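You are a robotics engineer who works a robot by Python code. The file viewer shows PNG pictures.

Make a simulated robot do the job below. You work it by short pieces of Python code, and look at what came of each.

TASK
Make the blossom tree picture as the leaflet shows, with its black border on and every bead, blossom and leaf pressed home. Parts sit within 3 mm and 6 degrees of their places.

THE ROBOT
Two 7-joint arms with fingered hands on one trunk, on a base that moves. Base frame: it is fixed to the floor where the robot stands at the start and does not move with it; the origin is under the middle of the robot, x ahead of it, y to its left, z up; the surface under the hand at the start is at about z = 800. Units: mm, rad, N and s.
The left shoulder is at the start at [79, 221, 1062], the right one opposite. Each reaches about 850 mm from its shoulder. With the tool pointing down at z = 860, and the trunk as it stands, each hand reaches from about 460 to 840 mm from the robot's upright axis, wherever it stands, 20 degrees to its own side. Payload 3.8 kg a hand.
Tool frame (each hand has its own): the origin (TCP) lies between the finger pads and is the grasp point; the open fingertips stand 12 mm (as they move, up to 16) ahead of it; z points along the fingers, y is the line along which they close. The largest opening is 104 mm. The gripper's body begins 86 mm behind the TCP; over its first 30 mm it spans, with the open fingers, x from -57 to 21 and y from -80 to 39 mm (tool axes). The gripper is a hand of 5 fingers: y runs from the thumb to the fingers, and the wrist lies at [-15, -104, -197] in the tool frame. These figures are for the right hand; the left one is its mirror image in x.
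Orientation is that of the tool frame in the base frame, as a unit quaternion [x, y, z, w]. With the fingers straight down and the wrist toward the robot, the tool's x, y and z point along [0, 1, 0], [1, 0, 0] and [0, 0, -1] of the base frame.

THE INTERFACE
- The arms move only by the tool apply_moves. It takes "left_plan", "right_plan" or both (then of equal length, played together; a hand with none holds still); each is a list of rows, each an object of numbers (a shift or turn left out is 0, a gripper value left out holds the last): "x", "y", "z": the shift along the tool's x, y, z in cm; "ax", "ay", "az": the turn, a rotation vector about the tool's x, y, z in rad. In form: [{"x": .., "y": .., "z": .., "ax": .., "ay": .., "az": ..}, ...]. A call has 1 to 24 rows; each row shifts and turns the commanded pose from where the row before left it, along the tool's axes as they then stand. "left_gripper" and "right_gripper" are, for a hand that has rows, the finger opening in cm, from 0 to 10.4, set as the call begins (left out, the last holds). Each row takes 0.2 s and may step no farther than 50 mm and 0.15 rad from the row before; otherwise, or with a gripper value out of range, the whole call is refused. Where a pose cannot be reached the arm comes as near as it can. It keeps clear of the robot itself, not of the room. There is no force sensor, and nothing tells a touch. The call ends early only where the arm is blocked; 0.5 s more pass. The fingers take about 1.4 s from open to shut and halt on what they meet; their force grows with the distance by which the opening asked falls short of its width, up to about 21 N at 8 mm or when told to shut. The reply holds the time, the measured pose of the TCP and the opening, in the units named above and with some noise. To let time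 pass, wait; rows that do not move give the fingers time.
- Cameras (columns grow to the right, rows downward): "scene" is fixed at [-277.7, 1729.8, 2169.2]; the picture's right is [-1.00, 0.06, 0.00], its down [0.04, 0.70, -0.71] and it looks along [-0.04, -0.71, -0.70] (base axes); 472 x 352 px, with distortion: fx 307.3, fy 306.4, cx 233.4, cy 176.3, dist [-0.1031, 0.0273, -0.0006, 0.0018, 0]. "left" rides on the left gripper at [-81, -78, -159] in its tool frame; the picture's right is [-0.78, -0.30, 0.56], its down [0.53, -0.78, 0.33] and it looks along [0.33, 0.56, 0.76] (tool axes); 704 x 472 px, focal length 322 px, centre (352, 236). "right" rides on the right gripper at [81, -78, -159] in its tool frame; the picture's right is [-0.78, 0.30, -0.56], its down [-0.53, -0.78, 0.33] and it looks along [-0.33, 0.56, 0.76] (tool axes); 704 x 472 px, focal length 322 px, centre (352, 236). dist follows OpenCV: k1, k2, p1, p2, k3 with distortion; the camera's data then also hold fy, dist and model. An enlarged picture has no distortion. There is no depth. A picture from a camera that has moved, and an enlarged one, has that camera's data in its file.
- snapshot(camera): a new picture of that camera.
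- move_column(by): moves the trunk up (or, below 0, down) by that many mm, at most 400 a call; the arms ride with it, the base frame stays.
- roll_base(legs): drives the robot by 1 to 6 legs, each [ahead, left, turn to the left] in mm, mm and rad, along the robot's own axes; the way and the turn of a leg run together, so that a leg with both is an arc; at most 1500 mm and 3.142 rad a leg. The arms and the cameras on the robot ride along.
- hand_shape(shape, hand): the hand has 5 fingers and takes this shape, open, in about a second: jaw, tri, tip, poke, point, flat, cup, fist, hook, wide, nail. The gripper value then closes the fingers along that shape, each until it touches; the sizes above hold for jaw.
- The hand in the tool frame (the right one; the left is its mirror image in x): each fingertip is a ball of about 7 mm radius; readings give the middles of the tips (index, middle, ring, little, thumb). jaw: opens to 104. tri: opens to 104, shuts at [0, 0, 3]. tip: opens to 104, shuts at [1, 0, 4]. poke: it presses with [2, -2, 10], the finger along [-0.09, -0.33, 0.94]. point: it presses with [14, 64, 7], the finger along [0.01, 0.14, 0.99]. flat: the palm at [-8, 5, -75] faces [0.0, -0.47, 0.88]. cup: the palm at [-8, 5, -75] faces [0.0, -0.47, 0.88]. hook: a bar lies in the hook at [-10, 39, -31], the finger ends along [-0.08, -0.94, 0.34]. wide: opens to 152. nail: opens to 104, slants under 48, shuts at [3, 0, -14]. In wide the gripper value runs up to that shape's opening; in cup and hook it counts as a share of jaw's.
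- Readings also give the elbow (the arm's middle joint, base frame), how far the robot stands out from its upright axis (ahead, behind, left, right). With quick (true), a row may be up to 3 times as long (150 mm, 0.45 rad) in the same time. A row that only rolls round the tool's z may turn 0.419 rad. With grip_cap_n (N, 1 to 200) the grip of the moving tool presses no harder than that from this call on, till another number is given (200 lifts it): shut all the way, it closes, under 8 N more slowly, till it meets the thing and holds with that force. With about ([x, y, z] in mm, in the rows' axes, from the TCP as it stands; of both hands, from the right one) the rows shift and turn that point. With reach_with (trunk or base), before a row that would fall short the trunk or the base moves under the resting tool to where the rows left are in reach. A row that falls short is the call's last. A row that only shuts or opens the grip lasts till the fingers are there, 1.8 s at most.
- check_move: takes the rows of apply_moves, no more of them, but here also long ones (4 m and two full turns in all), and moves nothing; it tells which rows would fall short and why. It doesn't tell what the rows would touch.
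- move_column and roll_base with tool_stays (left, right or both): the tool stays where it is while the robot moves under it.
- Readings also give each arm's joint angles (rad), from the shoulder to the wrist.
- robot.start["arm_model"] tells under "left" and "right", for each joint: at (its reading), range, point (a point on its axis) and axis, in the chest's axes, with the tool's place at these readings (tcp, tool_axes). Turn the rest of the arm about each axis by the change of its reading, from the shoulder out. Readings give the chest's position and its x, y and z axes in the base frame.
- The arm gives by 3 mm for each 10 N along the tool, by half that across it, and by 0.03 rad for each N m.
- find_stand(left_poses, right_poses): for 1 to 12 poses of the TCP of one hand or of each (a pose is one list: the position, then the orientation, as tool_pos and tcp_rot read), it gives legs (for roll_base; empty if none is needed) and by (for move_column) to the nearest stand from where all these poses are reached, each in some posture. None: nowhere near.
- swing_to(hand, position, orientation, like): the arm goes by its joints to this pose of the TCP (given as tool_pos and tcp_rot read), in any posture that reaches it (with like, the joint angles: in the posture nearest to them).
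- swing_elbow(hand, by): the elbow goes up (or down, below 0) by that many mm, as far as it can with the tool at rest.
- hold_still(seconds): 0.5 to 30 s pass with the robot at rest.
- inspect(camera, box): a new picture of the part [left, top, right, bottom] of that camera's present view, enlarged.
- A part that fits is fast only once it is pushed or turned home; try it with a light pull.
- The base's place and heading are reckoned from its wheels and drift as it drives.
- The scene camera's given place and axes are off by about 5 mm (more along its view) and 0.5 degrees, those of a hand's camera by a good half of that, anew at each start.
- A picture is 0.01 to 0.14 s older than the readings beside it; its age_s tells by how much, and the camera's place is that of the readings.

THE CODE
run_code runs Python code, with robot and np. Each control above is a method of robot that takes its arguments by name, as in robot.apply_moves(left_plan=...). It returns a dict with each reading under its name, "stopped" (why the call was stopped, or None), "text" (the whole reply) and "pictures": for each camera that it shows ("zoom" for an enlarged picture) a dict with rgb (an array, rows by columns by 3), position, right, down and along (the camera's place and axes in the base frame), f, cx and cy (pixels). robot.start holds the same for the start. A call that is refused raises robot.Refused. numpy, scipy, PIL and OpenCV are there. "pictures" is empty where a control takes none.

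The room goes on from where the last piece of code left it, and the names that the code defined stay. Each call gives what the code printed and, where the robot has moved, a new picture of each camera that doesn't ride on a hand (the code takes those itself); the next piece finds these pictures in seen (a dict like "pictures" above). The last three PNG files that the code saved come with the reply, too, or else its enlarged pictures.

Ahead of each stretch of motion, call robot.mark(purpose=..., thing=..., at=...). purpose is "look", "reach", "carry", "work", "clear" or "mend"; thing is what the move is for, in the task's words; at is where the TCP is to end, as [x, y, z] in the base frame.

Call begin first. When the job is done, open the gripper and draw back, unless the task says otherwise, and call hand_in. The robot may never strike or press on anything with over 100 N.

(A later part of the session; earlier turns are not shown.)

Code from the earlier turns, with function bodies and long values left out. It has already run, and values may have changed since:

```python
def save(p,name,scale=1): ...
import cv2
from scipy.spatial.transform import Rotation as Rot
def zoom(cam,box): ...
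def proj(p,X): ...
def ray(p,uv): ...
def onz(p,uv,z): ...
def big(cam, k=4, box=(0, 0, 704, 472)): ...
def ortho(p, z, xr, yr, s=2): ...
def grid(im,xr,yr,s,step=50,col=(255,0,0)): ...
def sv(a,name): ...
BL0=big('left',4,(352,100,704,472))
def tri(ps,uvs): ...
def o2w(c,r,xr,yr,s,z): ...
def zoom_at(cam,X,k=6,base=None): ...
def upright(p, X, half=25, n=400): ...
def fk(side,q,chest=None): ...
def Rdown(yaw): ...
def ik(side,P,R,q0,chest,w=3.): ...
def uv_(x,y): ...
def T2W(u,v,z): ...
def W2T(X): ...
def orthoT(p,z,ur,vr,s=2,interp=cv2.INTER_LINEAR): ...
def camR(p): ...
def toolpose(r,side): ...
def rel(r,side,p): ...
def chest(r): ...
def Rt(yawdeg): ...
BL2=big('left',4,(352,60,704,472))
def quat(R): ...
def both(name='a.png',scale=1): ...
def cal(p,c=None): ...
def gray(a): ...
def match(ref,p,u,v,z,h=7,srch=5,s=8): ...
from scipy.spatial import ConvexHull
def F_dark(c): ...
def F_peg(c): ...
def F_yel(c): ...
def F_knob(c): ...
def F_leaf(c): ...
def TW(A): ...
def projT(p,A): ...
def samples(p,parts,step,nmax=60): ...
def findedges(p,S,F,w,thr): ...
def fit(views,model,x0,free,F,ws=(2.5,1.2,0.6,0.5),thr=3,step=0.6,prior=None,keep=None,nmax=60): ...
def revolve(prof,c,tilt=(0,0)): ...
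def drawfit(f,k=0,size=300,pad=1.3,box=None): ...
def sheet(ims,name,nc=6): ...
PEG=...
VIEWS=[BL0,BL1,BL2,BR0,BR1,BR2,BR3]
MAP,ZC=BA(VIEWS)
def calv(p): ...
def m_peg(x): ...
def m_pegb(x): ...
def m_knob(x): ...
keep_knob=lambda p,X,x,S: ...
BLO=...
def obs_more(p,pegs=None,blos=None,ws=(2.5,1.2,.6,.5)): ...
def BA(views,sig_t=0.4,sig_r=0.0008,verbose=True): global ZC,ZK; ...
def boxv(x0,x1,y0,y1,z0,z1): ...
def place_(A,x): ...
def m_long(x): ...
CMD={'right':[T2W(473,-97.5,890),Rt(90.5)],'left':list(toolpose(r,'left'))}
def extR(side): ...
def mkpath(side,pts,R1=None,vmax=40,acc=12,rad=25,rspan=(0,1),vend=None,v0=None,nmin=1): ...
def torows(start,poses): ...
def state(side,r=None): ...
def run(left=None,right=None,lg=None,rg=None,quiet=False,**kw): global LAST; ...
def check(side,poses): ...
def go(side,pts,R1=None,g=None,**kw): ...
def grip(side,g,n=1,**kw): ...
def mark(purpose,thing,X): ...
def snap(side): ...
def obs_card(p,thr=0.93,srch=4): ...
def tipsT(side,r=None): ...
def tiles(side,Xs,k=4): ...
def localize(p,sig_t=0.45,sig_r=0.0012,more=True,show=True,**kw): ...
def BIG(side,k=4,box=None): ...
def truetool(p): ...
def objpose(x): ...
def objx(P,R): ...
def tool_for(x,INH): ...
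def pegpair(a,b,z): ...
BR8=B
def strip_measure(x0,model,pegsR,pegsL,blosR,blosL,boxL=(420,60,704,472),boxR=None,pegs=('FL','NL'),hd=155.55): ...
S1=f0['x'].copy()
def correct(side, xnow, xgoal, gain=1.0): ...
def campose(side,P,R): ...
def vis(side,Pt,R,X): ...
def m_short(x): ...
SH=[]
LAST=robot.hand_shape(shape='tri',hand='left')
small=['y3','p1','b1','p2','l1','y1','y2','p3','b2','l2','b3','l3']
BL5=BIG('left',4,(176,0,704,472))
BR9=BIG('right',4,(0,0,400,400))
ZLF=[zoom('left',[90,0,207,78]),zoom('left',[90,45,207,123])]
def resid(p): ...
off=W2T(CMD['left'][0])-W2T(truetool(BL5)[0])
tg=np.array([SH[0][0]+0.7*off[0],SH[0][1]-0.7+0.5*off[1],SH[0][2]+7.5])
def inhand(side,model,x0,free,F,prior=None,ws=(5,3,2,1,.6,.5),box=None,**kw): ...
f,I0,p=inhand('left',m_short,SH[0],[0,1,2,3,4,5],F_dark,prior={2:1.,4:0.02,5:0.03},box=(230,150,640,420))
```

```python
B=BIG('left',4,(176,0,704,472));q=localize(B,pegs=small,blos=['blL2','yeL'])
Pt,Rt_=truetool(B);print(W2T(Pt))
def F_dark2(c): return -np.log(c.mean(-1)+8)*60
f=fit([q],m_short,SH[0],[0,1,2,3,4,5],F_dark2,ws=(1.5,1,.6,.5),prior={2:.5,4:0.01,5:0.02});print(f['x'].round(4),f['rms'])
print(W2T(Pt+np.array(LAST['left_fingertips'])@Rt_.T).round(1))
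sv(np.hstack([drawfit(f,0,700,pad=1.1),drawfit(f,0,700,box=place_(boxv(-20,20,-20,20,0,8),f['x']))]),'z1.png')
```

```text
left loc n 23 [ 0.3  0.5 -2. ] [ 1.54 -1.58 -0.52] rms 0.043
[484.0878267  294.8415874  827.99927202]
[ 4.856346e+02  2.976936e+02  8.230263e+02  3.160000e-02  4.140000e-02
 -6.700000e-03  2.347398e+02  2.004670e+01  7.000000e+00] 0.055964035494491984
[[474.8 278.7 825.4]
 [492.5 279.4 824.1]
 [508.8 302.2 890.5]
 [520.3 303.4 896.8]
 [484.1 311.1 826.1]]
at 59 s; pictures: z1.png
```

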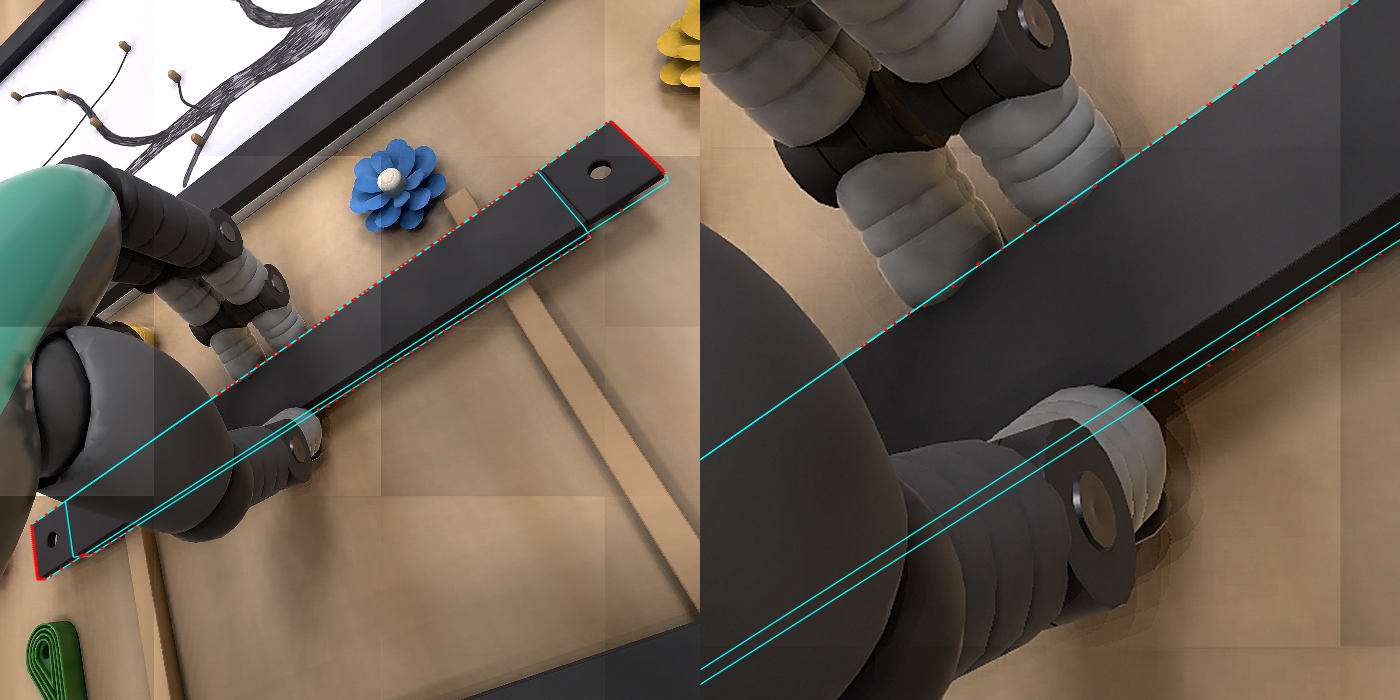

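```python
def overlay(p,parts,box,size=600,pad=1.2,edges=True):
    uv=projT(p,box);c=(uv.max(0)+uv.min(0))/2;h=(uv.max(0)-uv.min(0)).max()/2*pad;s=size/2/h
    M=np.array([[s,0,size/2-s*c[0]+.5*s-.5],[0,s,size/2-s*c[1]+.5*s-.5]]);im=cv2.warpAffine(p['rgb'],M,(size,size),flags=cv2.INTER_CUBIC)
    im=(255*(im/255.)**0.6).astype(np.uint8)
    for Pn in parts:
        w=projT(p,Pn);w=(w[ConvexHull(w).vertices]-c)*s+size/2-.5
        cv2.polylines(im,[(w*16).astype(np.int32)],True,(0,255,255),1,cv2.LINE_AA,4)
    return im
x=SH[0]
sheet([overlay(qq,m_short(x),place_(boxv(c_-20,c_+20,-15,15,0,8),x),500) for qq in (calv(BL5),q) for c_ in (-100,-20,105)],'z1.png',3)
```

```text
at 59 s; pictures: z1.png
```

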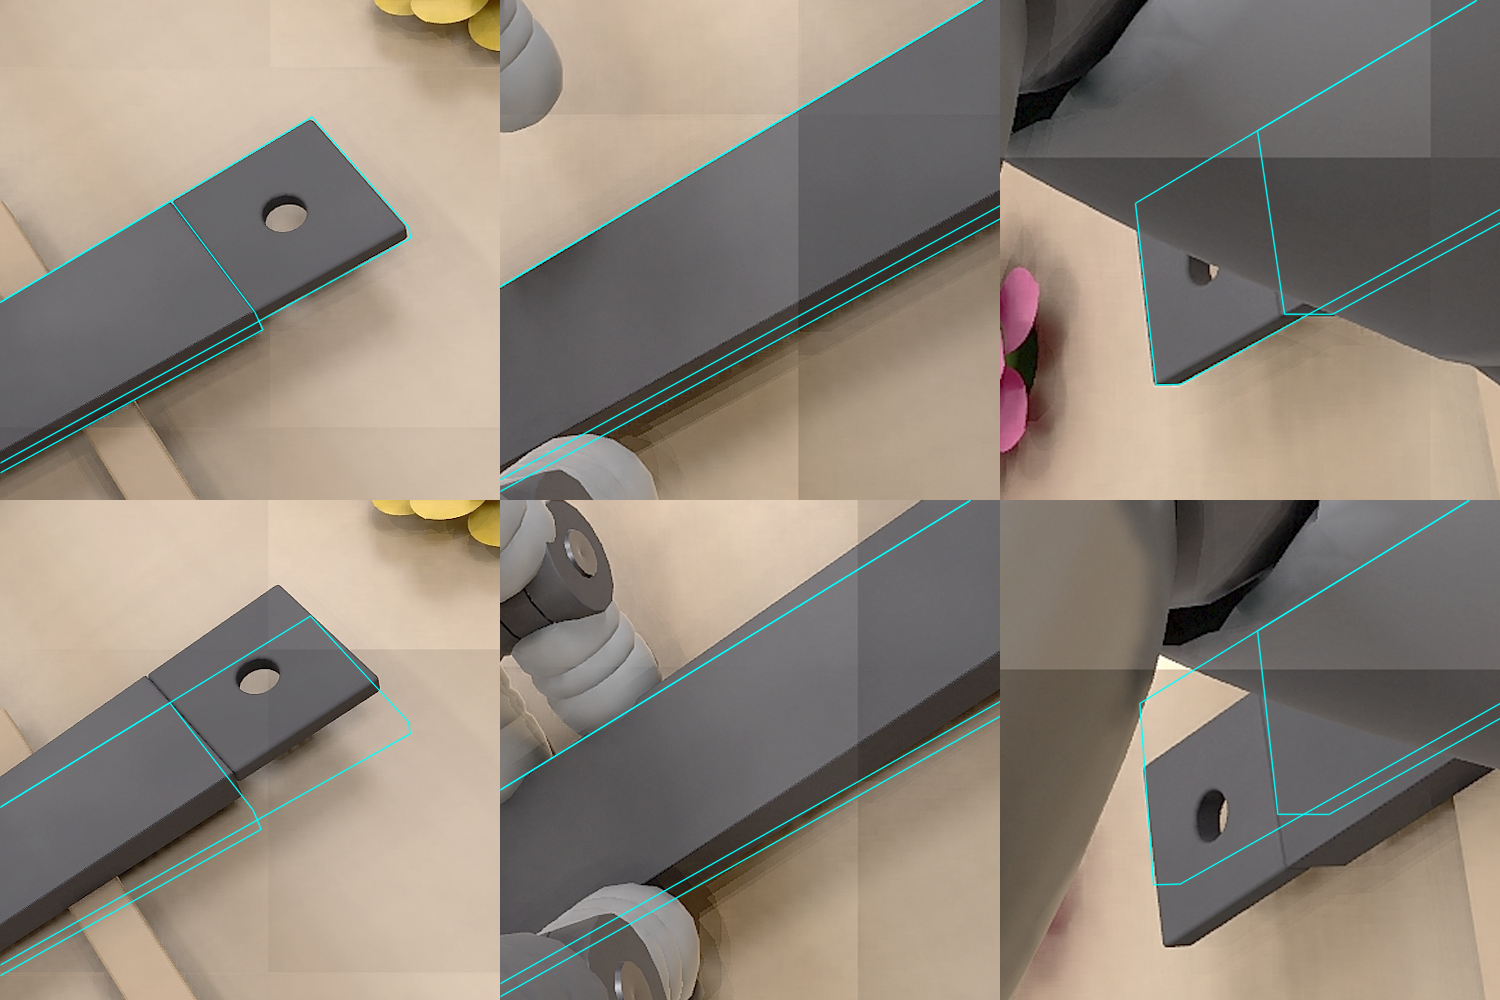

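```python
f=fit([q],m_short,[*SH[0][:3],0.06,0,0,*SH[0][6:]],[0,1,3],F_dark,ws=(3,1.5,1,.6,.5));print(f['x'].round(4),f['rms'],f['inl'])
xs=f['x'].copy()
mark('mend','short black border strip',[485,295,825])
Pc,Rc=CMD['left']
run(left=[(Pc,Rc),(Pc+np.array([0,0,-2.6]),Rc)],lg=25)
run(left=[tuple(CMD['left'])]*3,lg=10,grip_cap_n=9)
print(LAST['left_fingertips'])
B=BIG('left',4,(176,0,704,472));q=localize(B,pegs=small,blos=['blL2','yeL'])
Pt,Rt_=truetool(B);print(W2T(Pt));print(W2T(Pt+np.array(LAST['left_fingertips'])@Rt_.T).round(1))
f=fit([q],m_short,xs,[0,1,3],F_dark,ws=(6,3,1.5,1,.6,.5));print(f['x'].round(4),f['rms'],f['inl'])
x=f['x'];sheet([overlay(q,m_short(x),place_(boxv(c_-20,c_+20,-15,15,0,8),x),500) for c_ in (-100,0,105)],'z1.png',3)
Po,Ro=objpose(x);INH=(Rt_.T@(Po-Pt),Rt_.T@Ro);print(INH[0])
```

```text
[4.840012e+02 2.954939e+02 8.193157e+02 5.610000e-02 0.000000e+00
 0.000000e+00 2.347398e+02 2.004670e+01 7.000000e+00] 0.04984847607984054 0.5457875457875457
left t=60.9 T=[485.14 295.44 824.1 ] err=[-1.3   0.78 -0.12] rot_err(mrad)=[-2.3  1.6  5.2] w=25.0 stop=None n 2
left t=62.3 T=[485.24 295.16 824.2 ] err=[-1.2   0.5  -0.02] rot_err(mrad)=[-4.3  1.3  5.2] w=15.4 stop=None n 3
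[[-8.0, 14.8, 3.7], [9.4, 13.7, 4.1], [24.8, -6.6, -61.6], [36.7, -6.8, -68.6], [0.1, -16.5, 2.5]]
left loc n 23 [-0.2 -0.8 -0.9] [ 1.63 -1.43 -0.13] rms 0.048
[483.56348713 294.47297323 825.37330136]
[[475.6 279.7 821.8]
 [493.  280.8 821.3]
 [508.5 301.4 886.9]
 [520.4 301.6 893.9]
 [483.7 311.  822.8]]
[4.845363e+02 2.962474e+02 8.193157e+02 6.480000e-02 0.000000e+00
 0.000000e+00 2.347398e+02 2.004670e+01 7.000000e+00] 0.030940286566309753 0.5641025641025641
[ 0.98684933 -1.8005678   6.04756986]
at 62 s; pictures: scene, z1.png
```

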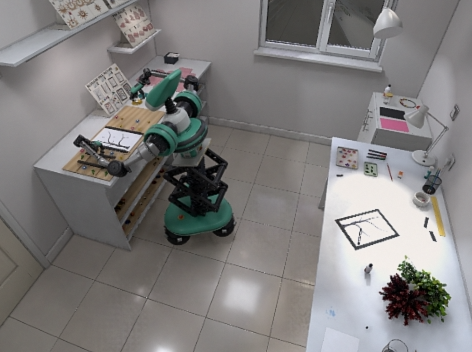

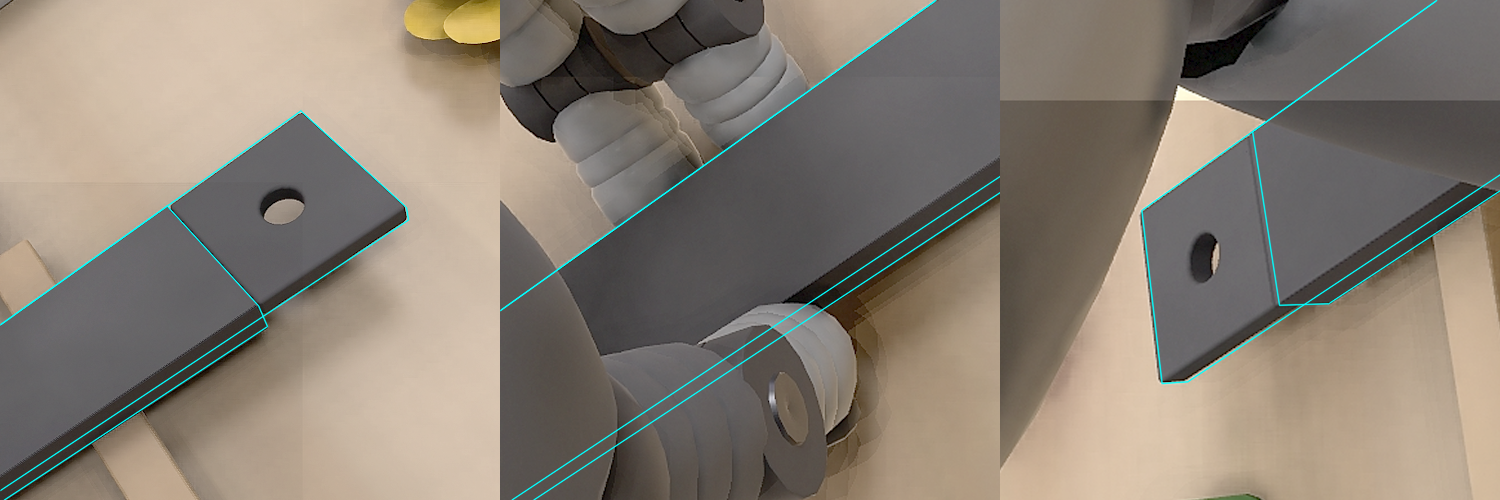

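```python
xt=pegpair('FL','FR',ZC+18)
P1,R1_=tool_for(xt,INH);t1=W2T(P1);print(t1)
mark('carry','short black border strip',t1)
c=W2T(CMD['left'][0])
pl=mkpath('left',[[c[0],c[1],856],[t1[0]-8,t1[1]+10,856],t1],R1_,vmax=26,acc=6,v0=5,vend=4,rad=22,rspan=(0.1,0.92))
print(len(pl),check('left',pl))
run(left=pl)
print(LAST['left_fingertips'],LAST['left_joint angles'])
a,b=both()
```

```text
[642.09594878  99.6324026  841.89085871]
17 ['every row is in reach', 'left fingertips at the last pose, as now bent (base frame): [[650.0, -127.0, 838.0], [656.0, -111.0, 838.0], [643.0, -88.0, 904.0], [647.0, -78.0, 910.0], [625.0, -108.0, 839.0]]']
left t=66.0 T=[641.32 101.1  840.5 ] err=[-0.77  1.47 -1.39] rot_err(mrad)=[ 3.2 -1.4  1.7] w=15.4 stop=None n 17
[[-8.6, 15.1, 4.1], [9.4, 13.7, 4.1], [24.8, -5.6, -65.7], [36.6, -5.3, -70.0], [0.1, -16.5, 2.5]] [1.518, 0.002, -0.963, 0.808, 0.567, -1.218, 0.609]
at 66 s; pictures: scene, a.png
```

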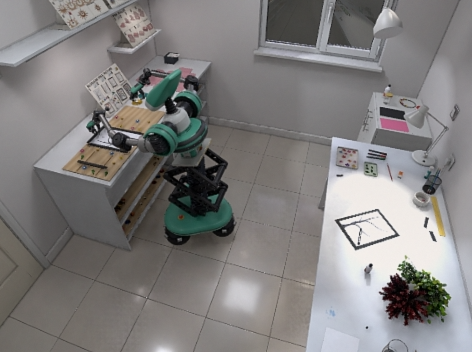

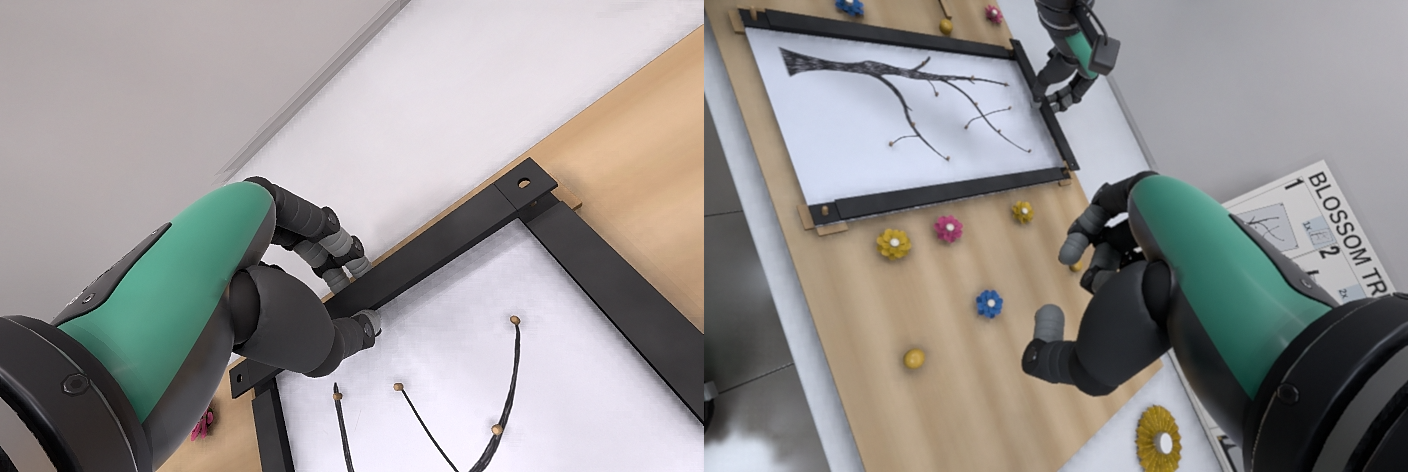

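```python
HS=107.4
def short_measure(x0,pegs,pegsL,boxL=(176,100,704,472),boxR=(0,0,420,300),ws=(3,2,1,.6,.5)):
    B=BIG('left',4,boxL);q=localize(B,pegs=pegsL,blos=[],sig_t=0.9,sig_r=0.0015)
    B2=BIG('right',5,boxR);q2=localize(B2,pegs=small,blos=[],sig_t=0.9,sig_r=0.0015)
    f=fit([q,q2],m_short,[*x0[:6],*SH[0][6:]],[0,1,2,3,4,5],F_dark,ws=ws);print(f['x'][:6].round(4),round(f['rms'],3),f['n'],round(f['inl'],2))
    for e,k in zip((1,-1),pegs):
        h=place_(np.array([[e*HS,0,3.5]]),f['x'])[0];print(k,'hole-peg',(h[:2]-PEG[k][:2]).round(2),'lap underside over card',(h[2]-ZC).round(2))
    x=f['x'];sheet([overlay(qq,m_short(x)+[m_pegb([*PEG[k][:2],ZC,16,1.9])[0]],place_(boxv(e*107-16,e*107+16,-15,15,-14,8),x),450) for qq in (q,q2) for e,k in zip((1,-1),pegs)],'z1.png',4)
    return f,B,B2
f,B,B2=short_measure(xt,('FL','FR'),['p1','y1','b2','p3'])
```

```text
left loc n 4 [-0.6 -0.9 -0.9] [-0.58  0.03 -0.04] rms 0.024
right loc n 26 [-1.5 -0.6 -0.2] [-0.15 -1.27 -1.04] rms 0.046
[6.405535e+02 1.014824e+02 8.369763e+02 1.552700e+00 2.540000e-02
 1.310000e-02] 0.078 [211, 228] 0.68
FL hole-peg [1.68 0.74] lap underside over card 19.92
FR hole-peg [-1.26  0.95] lap underside over card 25.36
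at 66 s; pictures: z1.png
```

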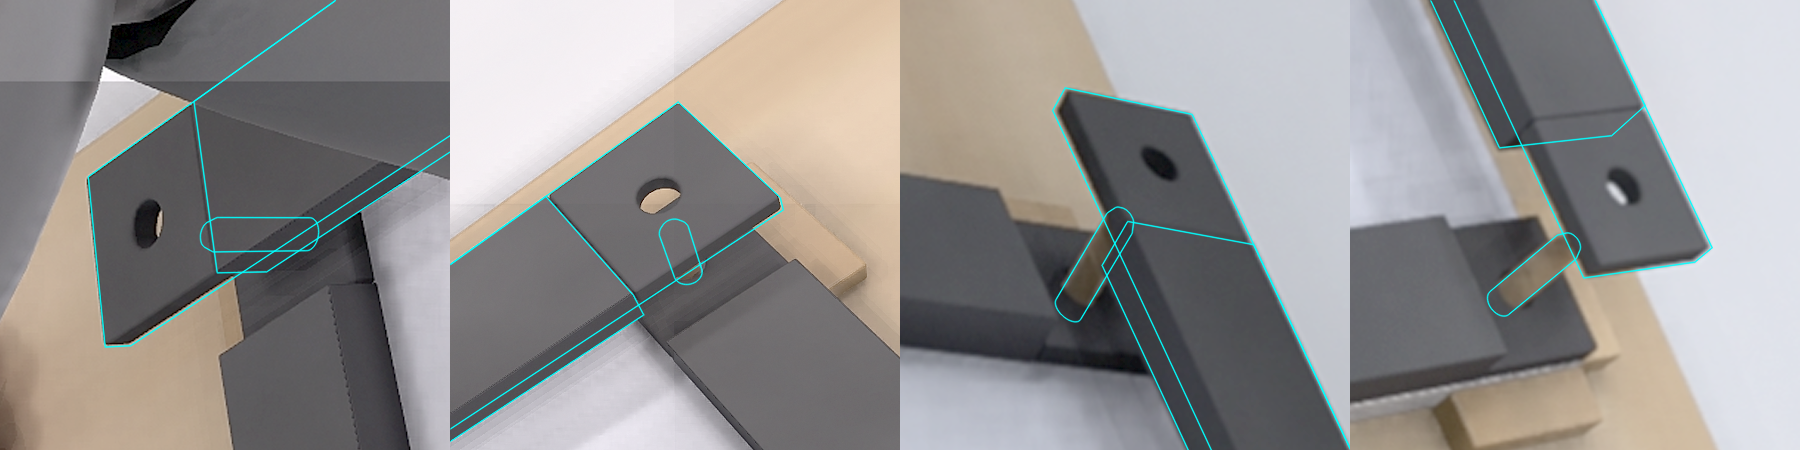

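```python
xg=pegpair('FL','FR',ZC+14.3);xg[5]=f['x'][5]
Pn,Rn=correct('left',f['x'][:6],xg,1.0)
Pc,Rc=CMD['left']
run(left=[(Pc*0.6+Pn*0.4,Rn),(Pn,Rn)])
f,B,B2=short_measure(xg,('FL','FR'),['p1','y1','b2','p3'])
```

```text
left t=66.8 T=[642.66 100.29 837.  ] err=[ 0.7   1.52 -0.  ] rot_err(mrad)=[-0.6 -2.5  2.4] w=15.4 stop=None n 2
left loc n 4 [-1.1 -0.9 -0.5] [ 0.18  0.65 -1.83] rms 0.035
right loc n 26 [-1.3 -0.6 -0.1] [-0.11 -0.98 -1.04] rms 0.039
[ 6.403370e+02  1.008597e+02  8.309082e+02  1.570600e+00 -2.800000e-03
 -9.400000e-03] 0.07 [202, 218] 0.7
FL hole-peg [-0.53  0.07] lap underside over card 16.88
FR hole-peg [0.35 0.18] lap underside over card 16.27
at 67 s; pictures: scene, z1.png
```

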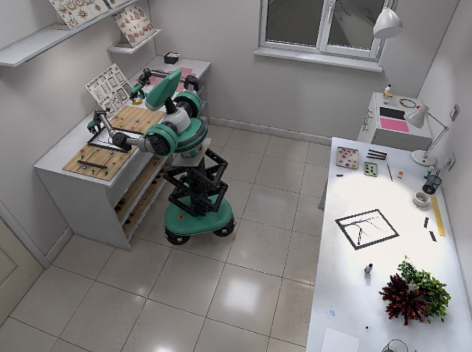

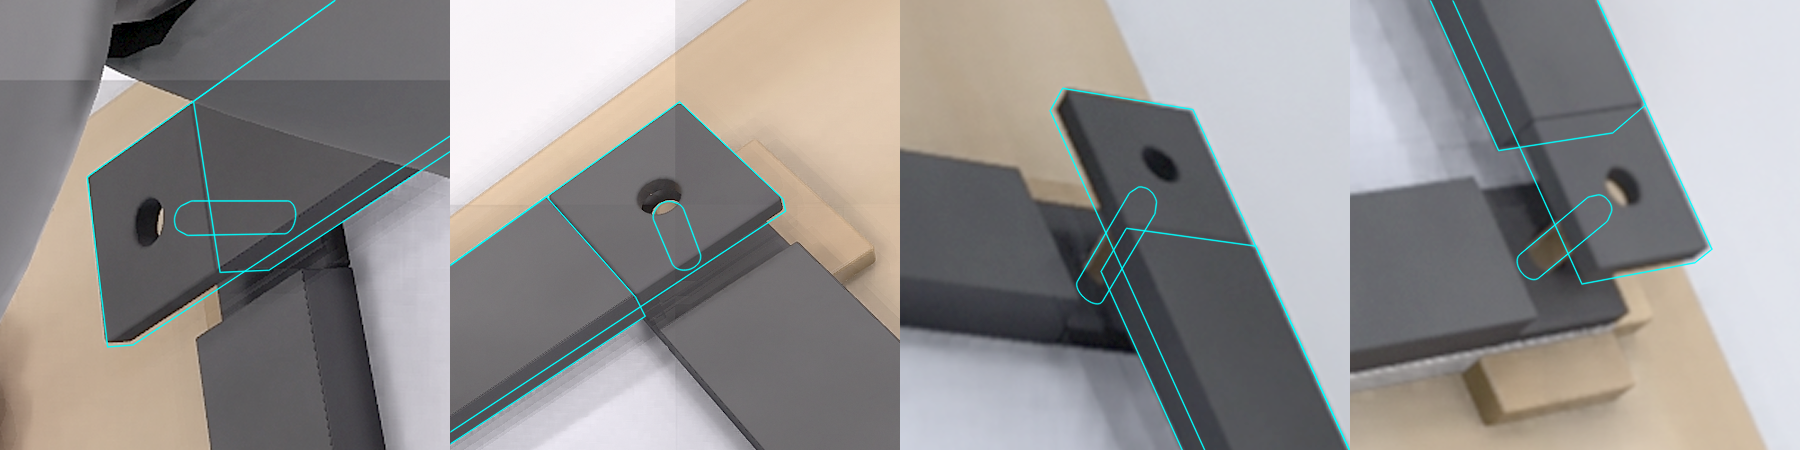

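```python
Pc,Rc=CMD['left']
run(left=[(Pc+np.array([0,0,-z_]),Rc) for z_ in (1.5,3.5,6,8.5)])
xg[2]=ZC+5
f,B,B2=short_measure(xg,('FL','FR'),['p1','y1','b2','p3'])
```

```text
left t=67.9 T=[640.48 100.18 828.6 ] err=[-1.48  1.4   0.1 ] rot_err(mrad)=[-1.8 -4.1  4.1] w=15.5 stop=None n 4
left loc n 4 [-0.8 -0.8 -0.9] [-0.51  0.89  0.8 ] rms 0.027
right loc n 26 [-1.5 -0.8  0. ] [-0.01 -1.06 -0.75] rms 0.038
[ 6.398270e+02  1.007359e+02  8.233848e+02  1.565500e+00  5.000000e-04
 -1.660000e-02] 0.051 [210, 216] 0.71
FL hole-peg [-0.52 -0.04] lap underside over card 8.99
FR hole-peg [-0.73  0.06] lap underside over card 9.11
at 68 s; pictures: scene, z1.png
```

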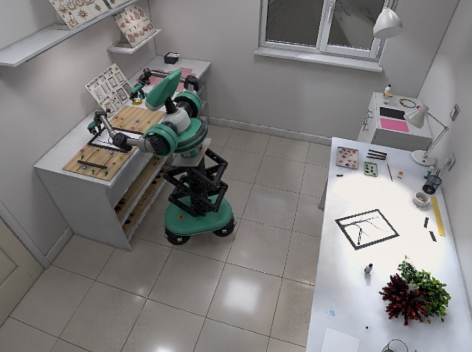

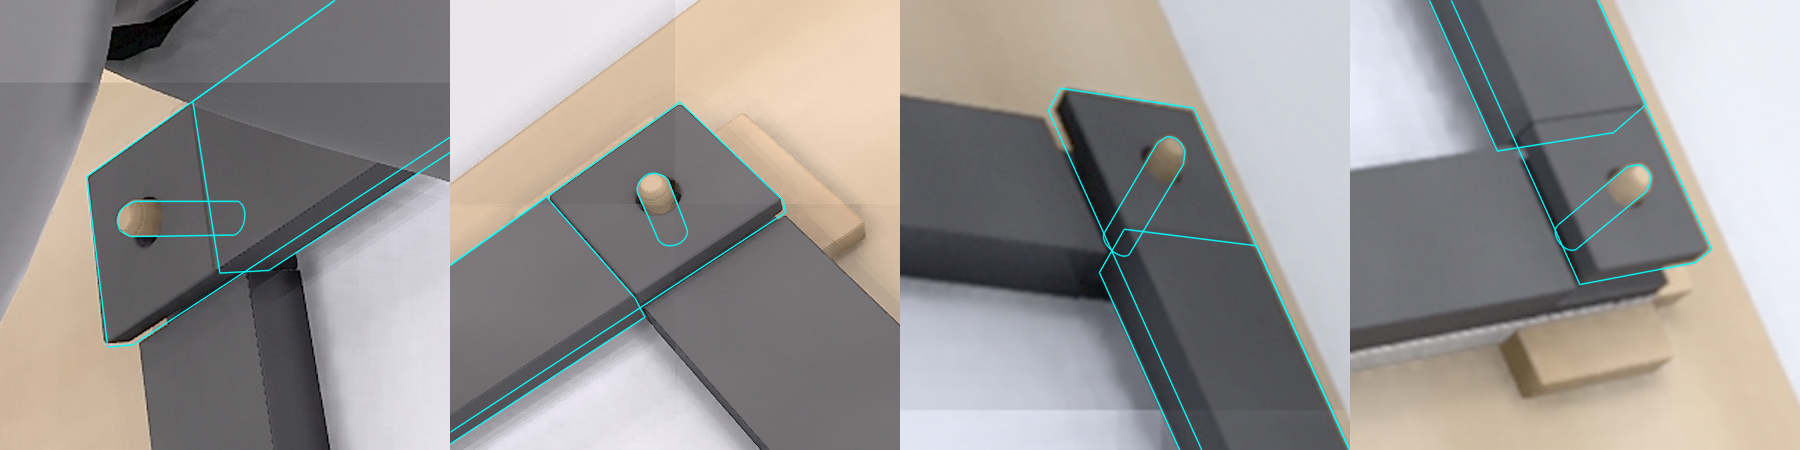

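```python
Pc,Rc=CMD['left']
run(left=[(Pc+TW([1.0,0,-1.2]),Rc)])
mark('clear','short black border strip',W2T(Pc))
grip('left',28,n=2,grip_cap_n=200)
xg[2]=ZC+0.3
f,B,B2=short_measure(xg,('FL','FR'),['p1','y1','b2','p3'])
```

```text
left t=68.3 T=[641.75  99.87 828.3 ] err=[-1.21  1.1   1.  ] rot_err(mrad)=[-1.8 -4.1 -0.4] w=15.7 stop=None n 1
left t=69.8 T=[642.47 100.55 829.7 ] err=[-0.49  1.77  2.4 ] rot_err(mrad)=[ 0.6 -1.   4.1] w=30.4 stop=None n 2
left loc n 4 [-1.3 -0.7 -1.6] [ 0.61  0.19 -1.26] rms 0.039
right loc n 26 [-1.5 -0.5  0. ] [-0.11 -1.19 -0.94] rms 0.04
[ 6.405222e+02  1.005736e+02  8.182745e+02  1.564900e+00 -4.000000e-04
 -1.390000e-02] 0.05 [201, 182] 0.68
FL hole-peg [ 0.25 -0.21] lap underside over card 3.98
FR hole-peg [-0.09 -0.1 ] lap underside over card 3.9
at 70 s; pictures: scene, z1.png
```

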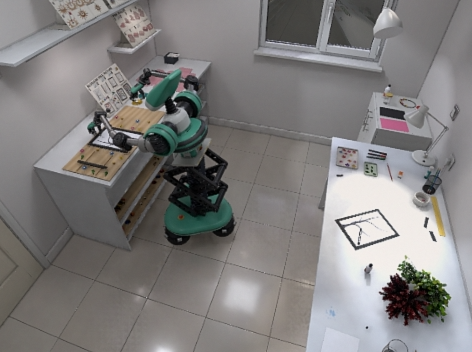

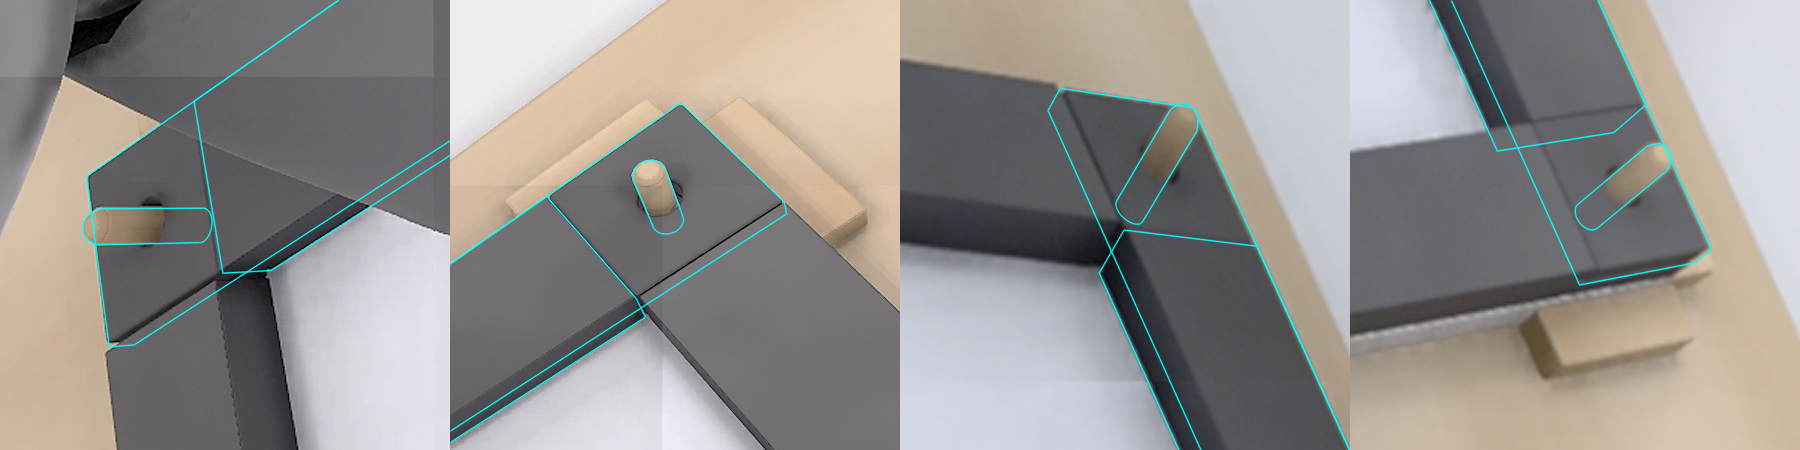

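```python
tg=np.array([SH[1][0]+2.4,SH[1][1]-1.3,825.0])
mark('reach','second short black border strip',tg)
c=W2T(CMD['left'][0])
pl=mkpath('left',[[c[0],c[1],870],[tg[0],tg[1],870],tg],Rt(-94),vmax=40,acc=8,v0=6,vend=3,rad=26,rspan=(0.08,0.85))
print(len(pl),check('left',pl))
run(left=pl,lg=33)
B=BIG('left',4,(176,0,704,472));q=localize(B,pegs=small,blos=['blL2','yeL','pkL'])
Pt,Rt_=truetool(B);print(W2T(Pt));print(W2T(Pt+np.array(LAST['left_fingertips'])@Rt_.T).round(1))
f=fit([q],m_short,SH[1],[0,1,3],F_dark,ws=(3,1.5,1,.6,.5));print(f['x'].round(4),f['rms'],f['inl'])
a,b=both()
```

```text
20 ['every row is in reach', 'left fingertips at the last pose, as now bent (base frame): [[571.0, 197.0, 821.0], [587.0, 190.0, 821.0], [613.0, 210.0, 880.0], [625.0, 206.0, 888.0], [596.0, 234.0, 822.0]]']
left t=74.1 T=[487.39 394.58 826.2 ] err=[0.69 2.4  1.2 ] rot_err(mrad)=[-1.7 -2.2  2.7] w=33.6 stop=None n 20
left loc n 24 [-2.3 -1.  -2.4] [ 1.25 -1.65 -1.23] rms 0.058
[485.19477667 392.57435679 826.12829162]
[[474.8 370.2 822.4]
 [492.6 368.9 822.4]
 [509.7 398.1 880.7]
 [522.  398.8 888.1]
 [487.  416.9 823.3]]
[ 4.843339e+02  3.935209e+02  8.194900e+02 -3.300000e-03  0.000000e+00
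  0.000000e+00  2.346150e+02  2.004920e+01  7.000000e+00] 0.0274829945439899 0.6043956043956044
at 74 s; pictures: scene, a.png
```

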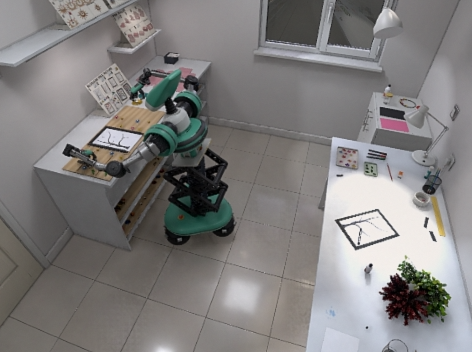

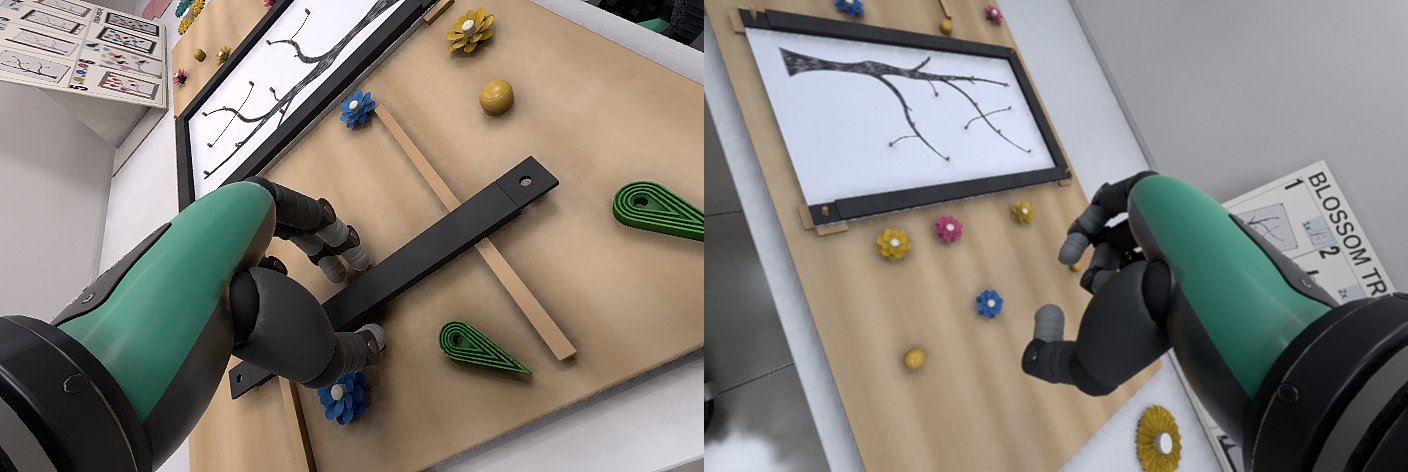

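```python
BL6=B
run(left=[tuple(CMD['left'])]*4,lg=10,grip_cap_n=9)
print(LAST['left_fingertips'])
B=BIG('left',4,(176,0,704,472));q=localize(B,pegs=small,blos=['blL2','yeL','pkL'])
Pt,Rt_=truetool(B)
f=fit([q],m_short,SH[1],[0,1,3],F_dark,ws=(6,3,1.5,1,.6,.5));print(f['x'].round(4),f['rms'],f['inl'])
x=f['x'];Po,Ro=objpose(x);INH=(Rt_.T@(Po-Pt),Rt_.T@Ro);print(INH[0])
xt=pegpair('NL','NR',ZC+18)
P1,R1_=tool_for(xt,INH);t1=W2T(P1);print(t1)
c=W2T(CMD['left'][0])
pl=mkpath('left',[[c[0],c[1],860],[t1[0]+8,t1[1]+12,860],t1],R1_,vmax=30,acc=6,v0=5,vend=4,rad=24,rspan=(0.1,0.92))
print(len(pl),check('left',pl))
low=pl+[(pl[-1][0]+np.array([0,0,-14]),pl[-1][1])];print(check('left',low))
```

```text
left t=76.1 T=[487.36 394.35 826.7 ] err=[0.66 2.18 1.7 ] rot_err(mrad)=[-1.7 -2.2  2.7] w=18.6 stop=None n 4
[[-8.6, 14.2, 3.2], [8.7, 14.9, 3.3], [25.0, -6.8, -62.8], [35.4, -8.2, -68.9], [-0.5, -15.9, 1.9]]
left loc n 24 [-2.4 -0.5 -2.1] [ 1.42 -1.81 -0.71] rms 0.059
[ 4.839598e+02  3.928362e+02  8.194900e+02 -2.890000e-02  0.000000e+00
  0.000000e+00  2.346150e+02  2.004920e+01  7.000000e+00] 0.03292965602273872 0.6007326007326007
[-1.21062222 -0.57984256  6.73844414]
[328.90780185 103.27281022 842.57502579]
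18 ['every row is in reach', 'left fingertips at the last pose, as now bent (base frame): [[355.0, -23.0, 840.0], [362.0, -6.0, 840.0], [347.0, 17.0, 906.0], [350.0, 27.0, 912.0], [330.0, -3.0, 841.0]]']
['every row is in reach', 'left fingertips at the last pose, as now bent (base frame): [[355.0, -23.0, 826.0], [362.0, -6.0, 826.0], [347.0, 17.0, 892.0], [350.0, 27.0, 898.0], [330.0, -3.0, 827.0]]']
at 76 s; pictures: scene, 1001_zoom.png, 1002_zoom.png, 1003_zoom.png
```

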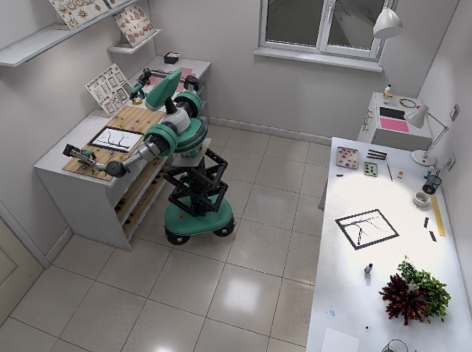

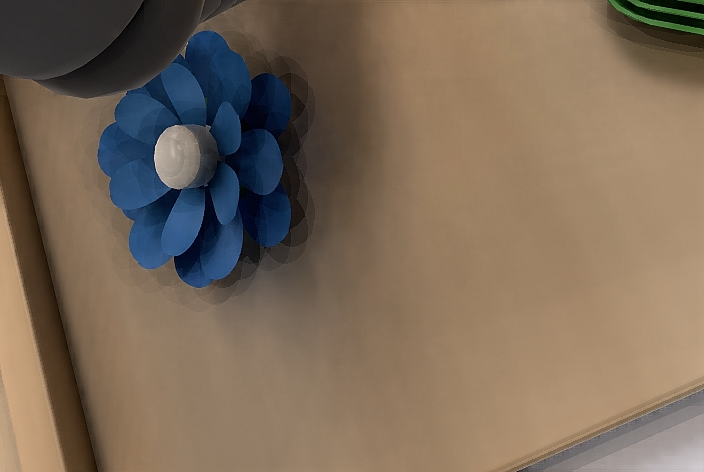

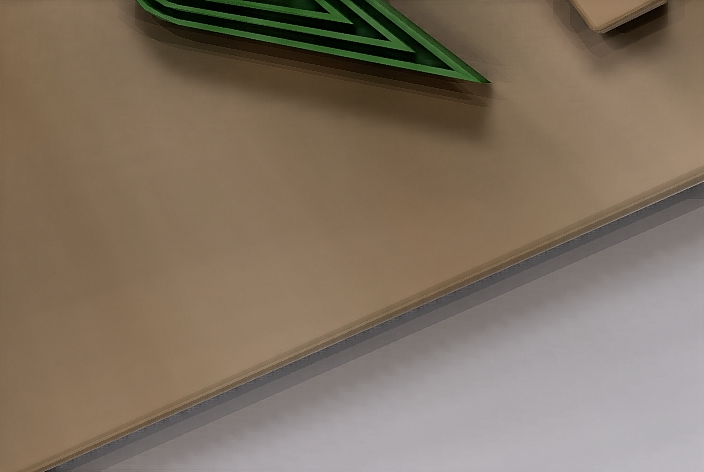

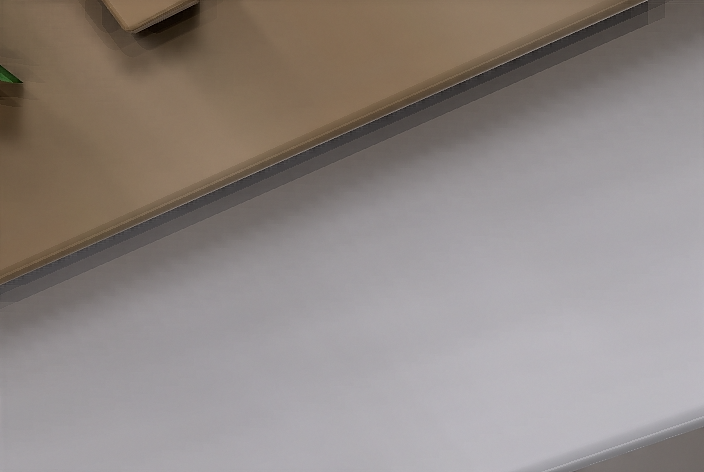

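```python
mark('carry','second short black border strip',t1)
run(left=pl)
print(LAST['left_fingertips'],LAST['left_joint angles'],W2T(LAST['left_elbow']))
a,b=both()
f,B,B2=short_measure(xt,('NL','NR'),small,boxL=(176,0,704,472))
```

```text
left t=80.2 T=[329.99 103.47 844.  ] err=[1.08 0.2  1.42] rot_err(mrad)=[ 2.7  1.2 -1.9] w=17.6 stop=None n 18
[[-9.6, 15.9, 4.0], [8.7, 14.9, 3.3], [24.5, -3.9, -66.5], [37.2, -4.9, -70.2], [-1.1, -15.0, 3.6]] [1.089, 0.398, -1.058, 2.269, 0.407, -1.962, 1.196] [196.35937503 413.24239356 887.2       ]
left loc n 16 [ 0.2 -1.2 -0.5] [-0.83  0.3  -0.74] rms 0.028
right loc n 23 [-1.2 -0.7  0.5] [-0.17 -0.99 -0.85] rms 0.035
[ 3.297629e+02  1.015902e+02  8.364131e+02  1.583200e+00 -2.010000e-02
 -2.000000e-04] 0.042 [199, 134] 0.55
NL hole-peg [-0.27 -0.66] lap underside over card 24.24
NR hole-peg [ 3.21 -0.5 ] lap underside over card 19.92
at 80 s; pictures: scene, a.png, z1.png
```

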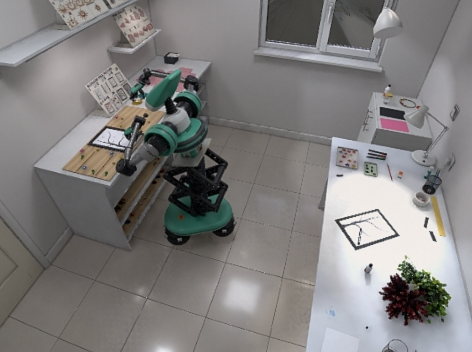

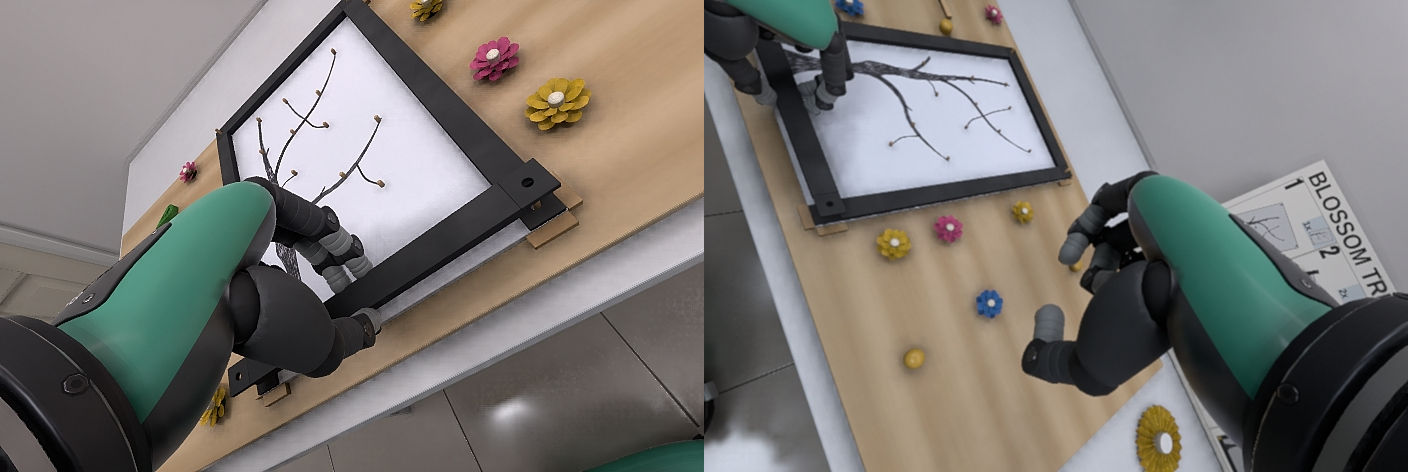

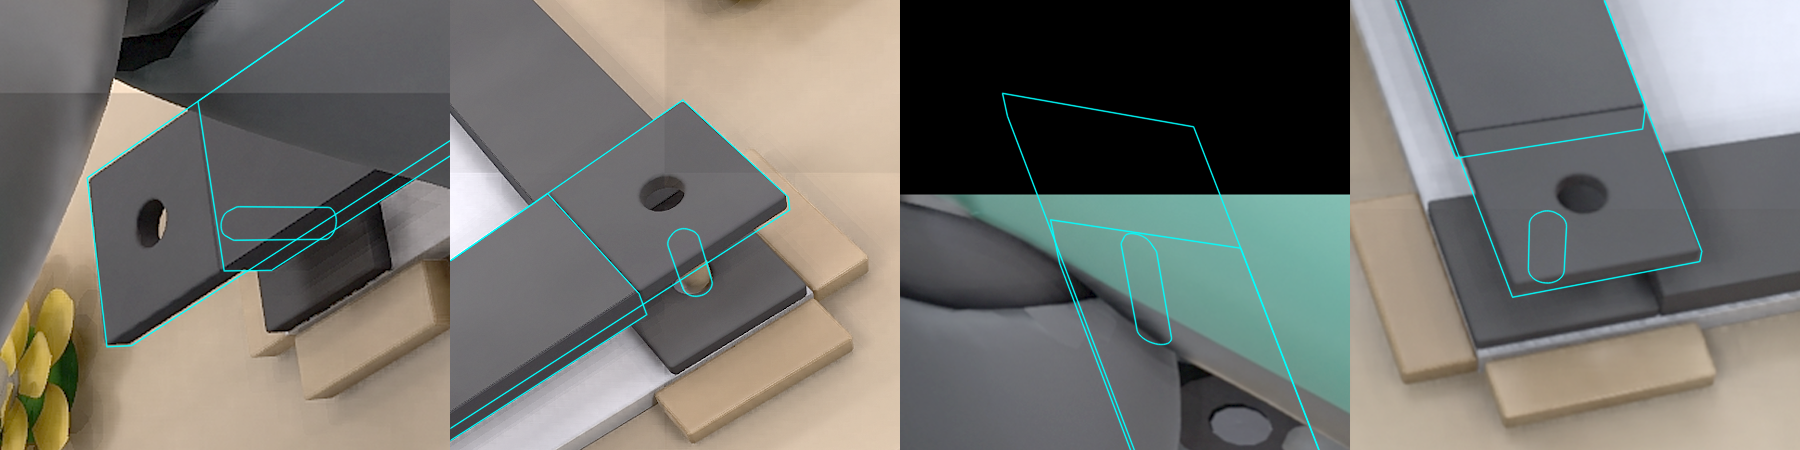

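```python
xg=pegpair('NL','NR',ZC+14.8);xg[5]=f['x'][5]
Pn,Rn=correct('left',f['x'][:6],xg,1.0)
Pc,Rc=CMD['left']
run(left=[(Pc*0.6+Pn*0.4,Rn),(Pn,Rn)])
f,B,B2=short_measure(xg,('NL','NR'),small,boxL=(176,0,704,472))
```

```text
left t=81.0 T=[326.19 104.38 838.  ] err=[-1.28  0.46 -0.76] rot_err(mrad)=[ 2.  -3.2 -2.9] w=17.6 stop=None n 2
left loc n 6 [ 0.7 -2.1 -1.8] [-2.02 -0.68 -0.81] rms 0.033
right loc n 23 [-0.8 -0.9  0.6] [-0.22 -0.9  -0.78] rms 0.036
[ 3.274022e+02  1.023181e+02  8.330010e+02  1.569200e+00  2.500000e-03
 -2.400000e-03] 0.043 [192, 134] 0.55
NL hole-peg [-1.13  0.18] lap underside over card 18.4
NR hole-peg [-0.66  0.28] lap underside over card 18.93
at 81 s; pictures: scene, z1.png
```

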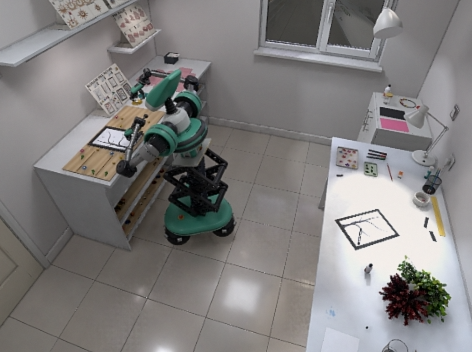

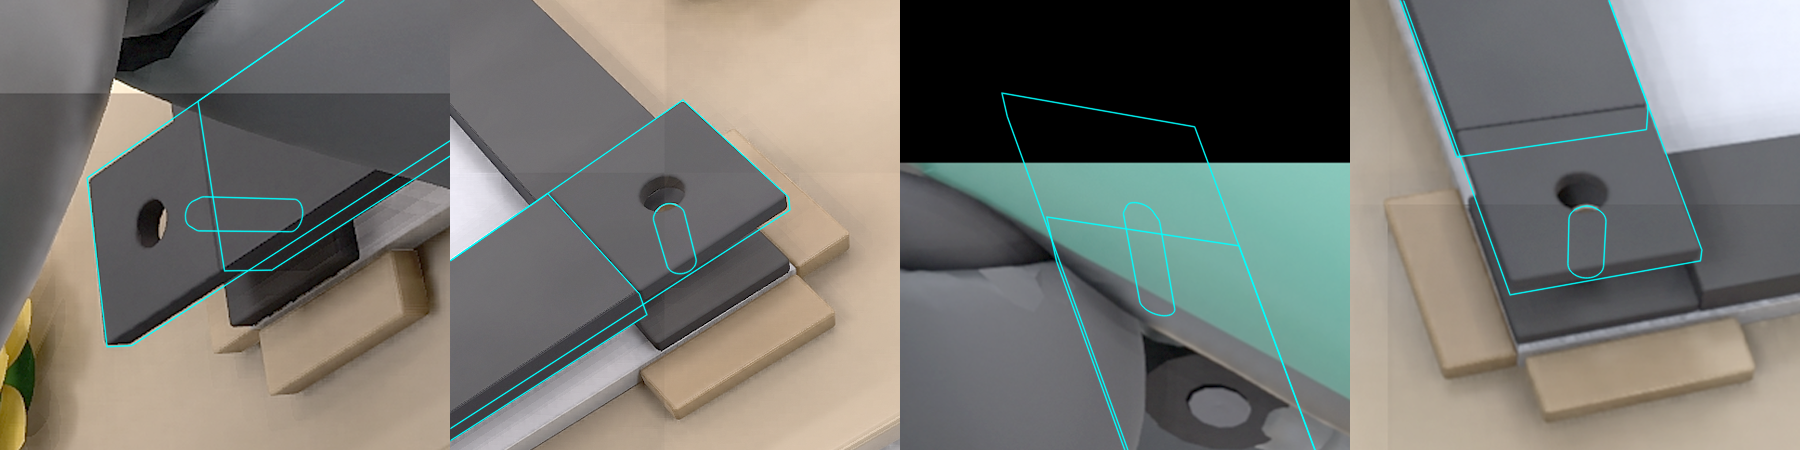

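```python
Pc,Rc=CMD['left']
run(left=[(Pc+TW([0.7,-0.15,-z_]),Rc) for z_ in (1.2,3,5,7.5)])
xg[2]=ZC+7
f,B,B2=short_measure(xg,('NL','NR'),small,boxL=(176,0,704,472))
```

```text
left t=82.0 T=[327.99 104.37 831.6 ] err=[-0.18  0.6   0.34] rot_err(mrad)=[ 2.  -3.2 -2.9] w=17.6 stop=None n 4
left loc n 16 [-0.1 -0.4 -1.2] [ 0.73  0.63 -1.28] rms 0.033
right loc n 23 [-1.2 -0.7  0.5] [-0.16 -0.99 -0.93] rms 0.043
[ 3.278924e+02  1.014803e+02  8.250425e+02  1.569000e+00  2.000000e-04
 -1.300000e-03] 0.041 [186, 130] 0.53
NL hole-peg [-0.62 -0.67] lap underside over card 10.69
NR hole-peg [-0.19 -0.57] lap underside over card 10.73
at 82 s; pictures: scene, z1.png
```

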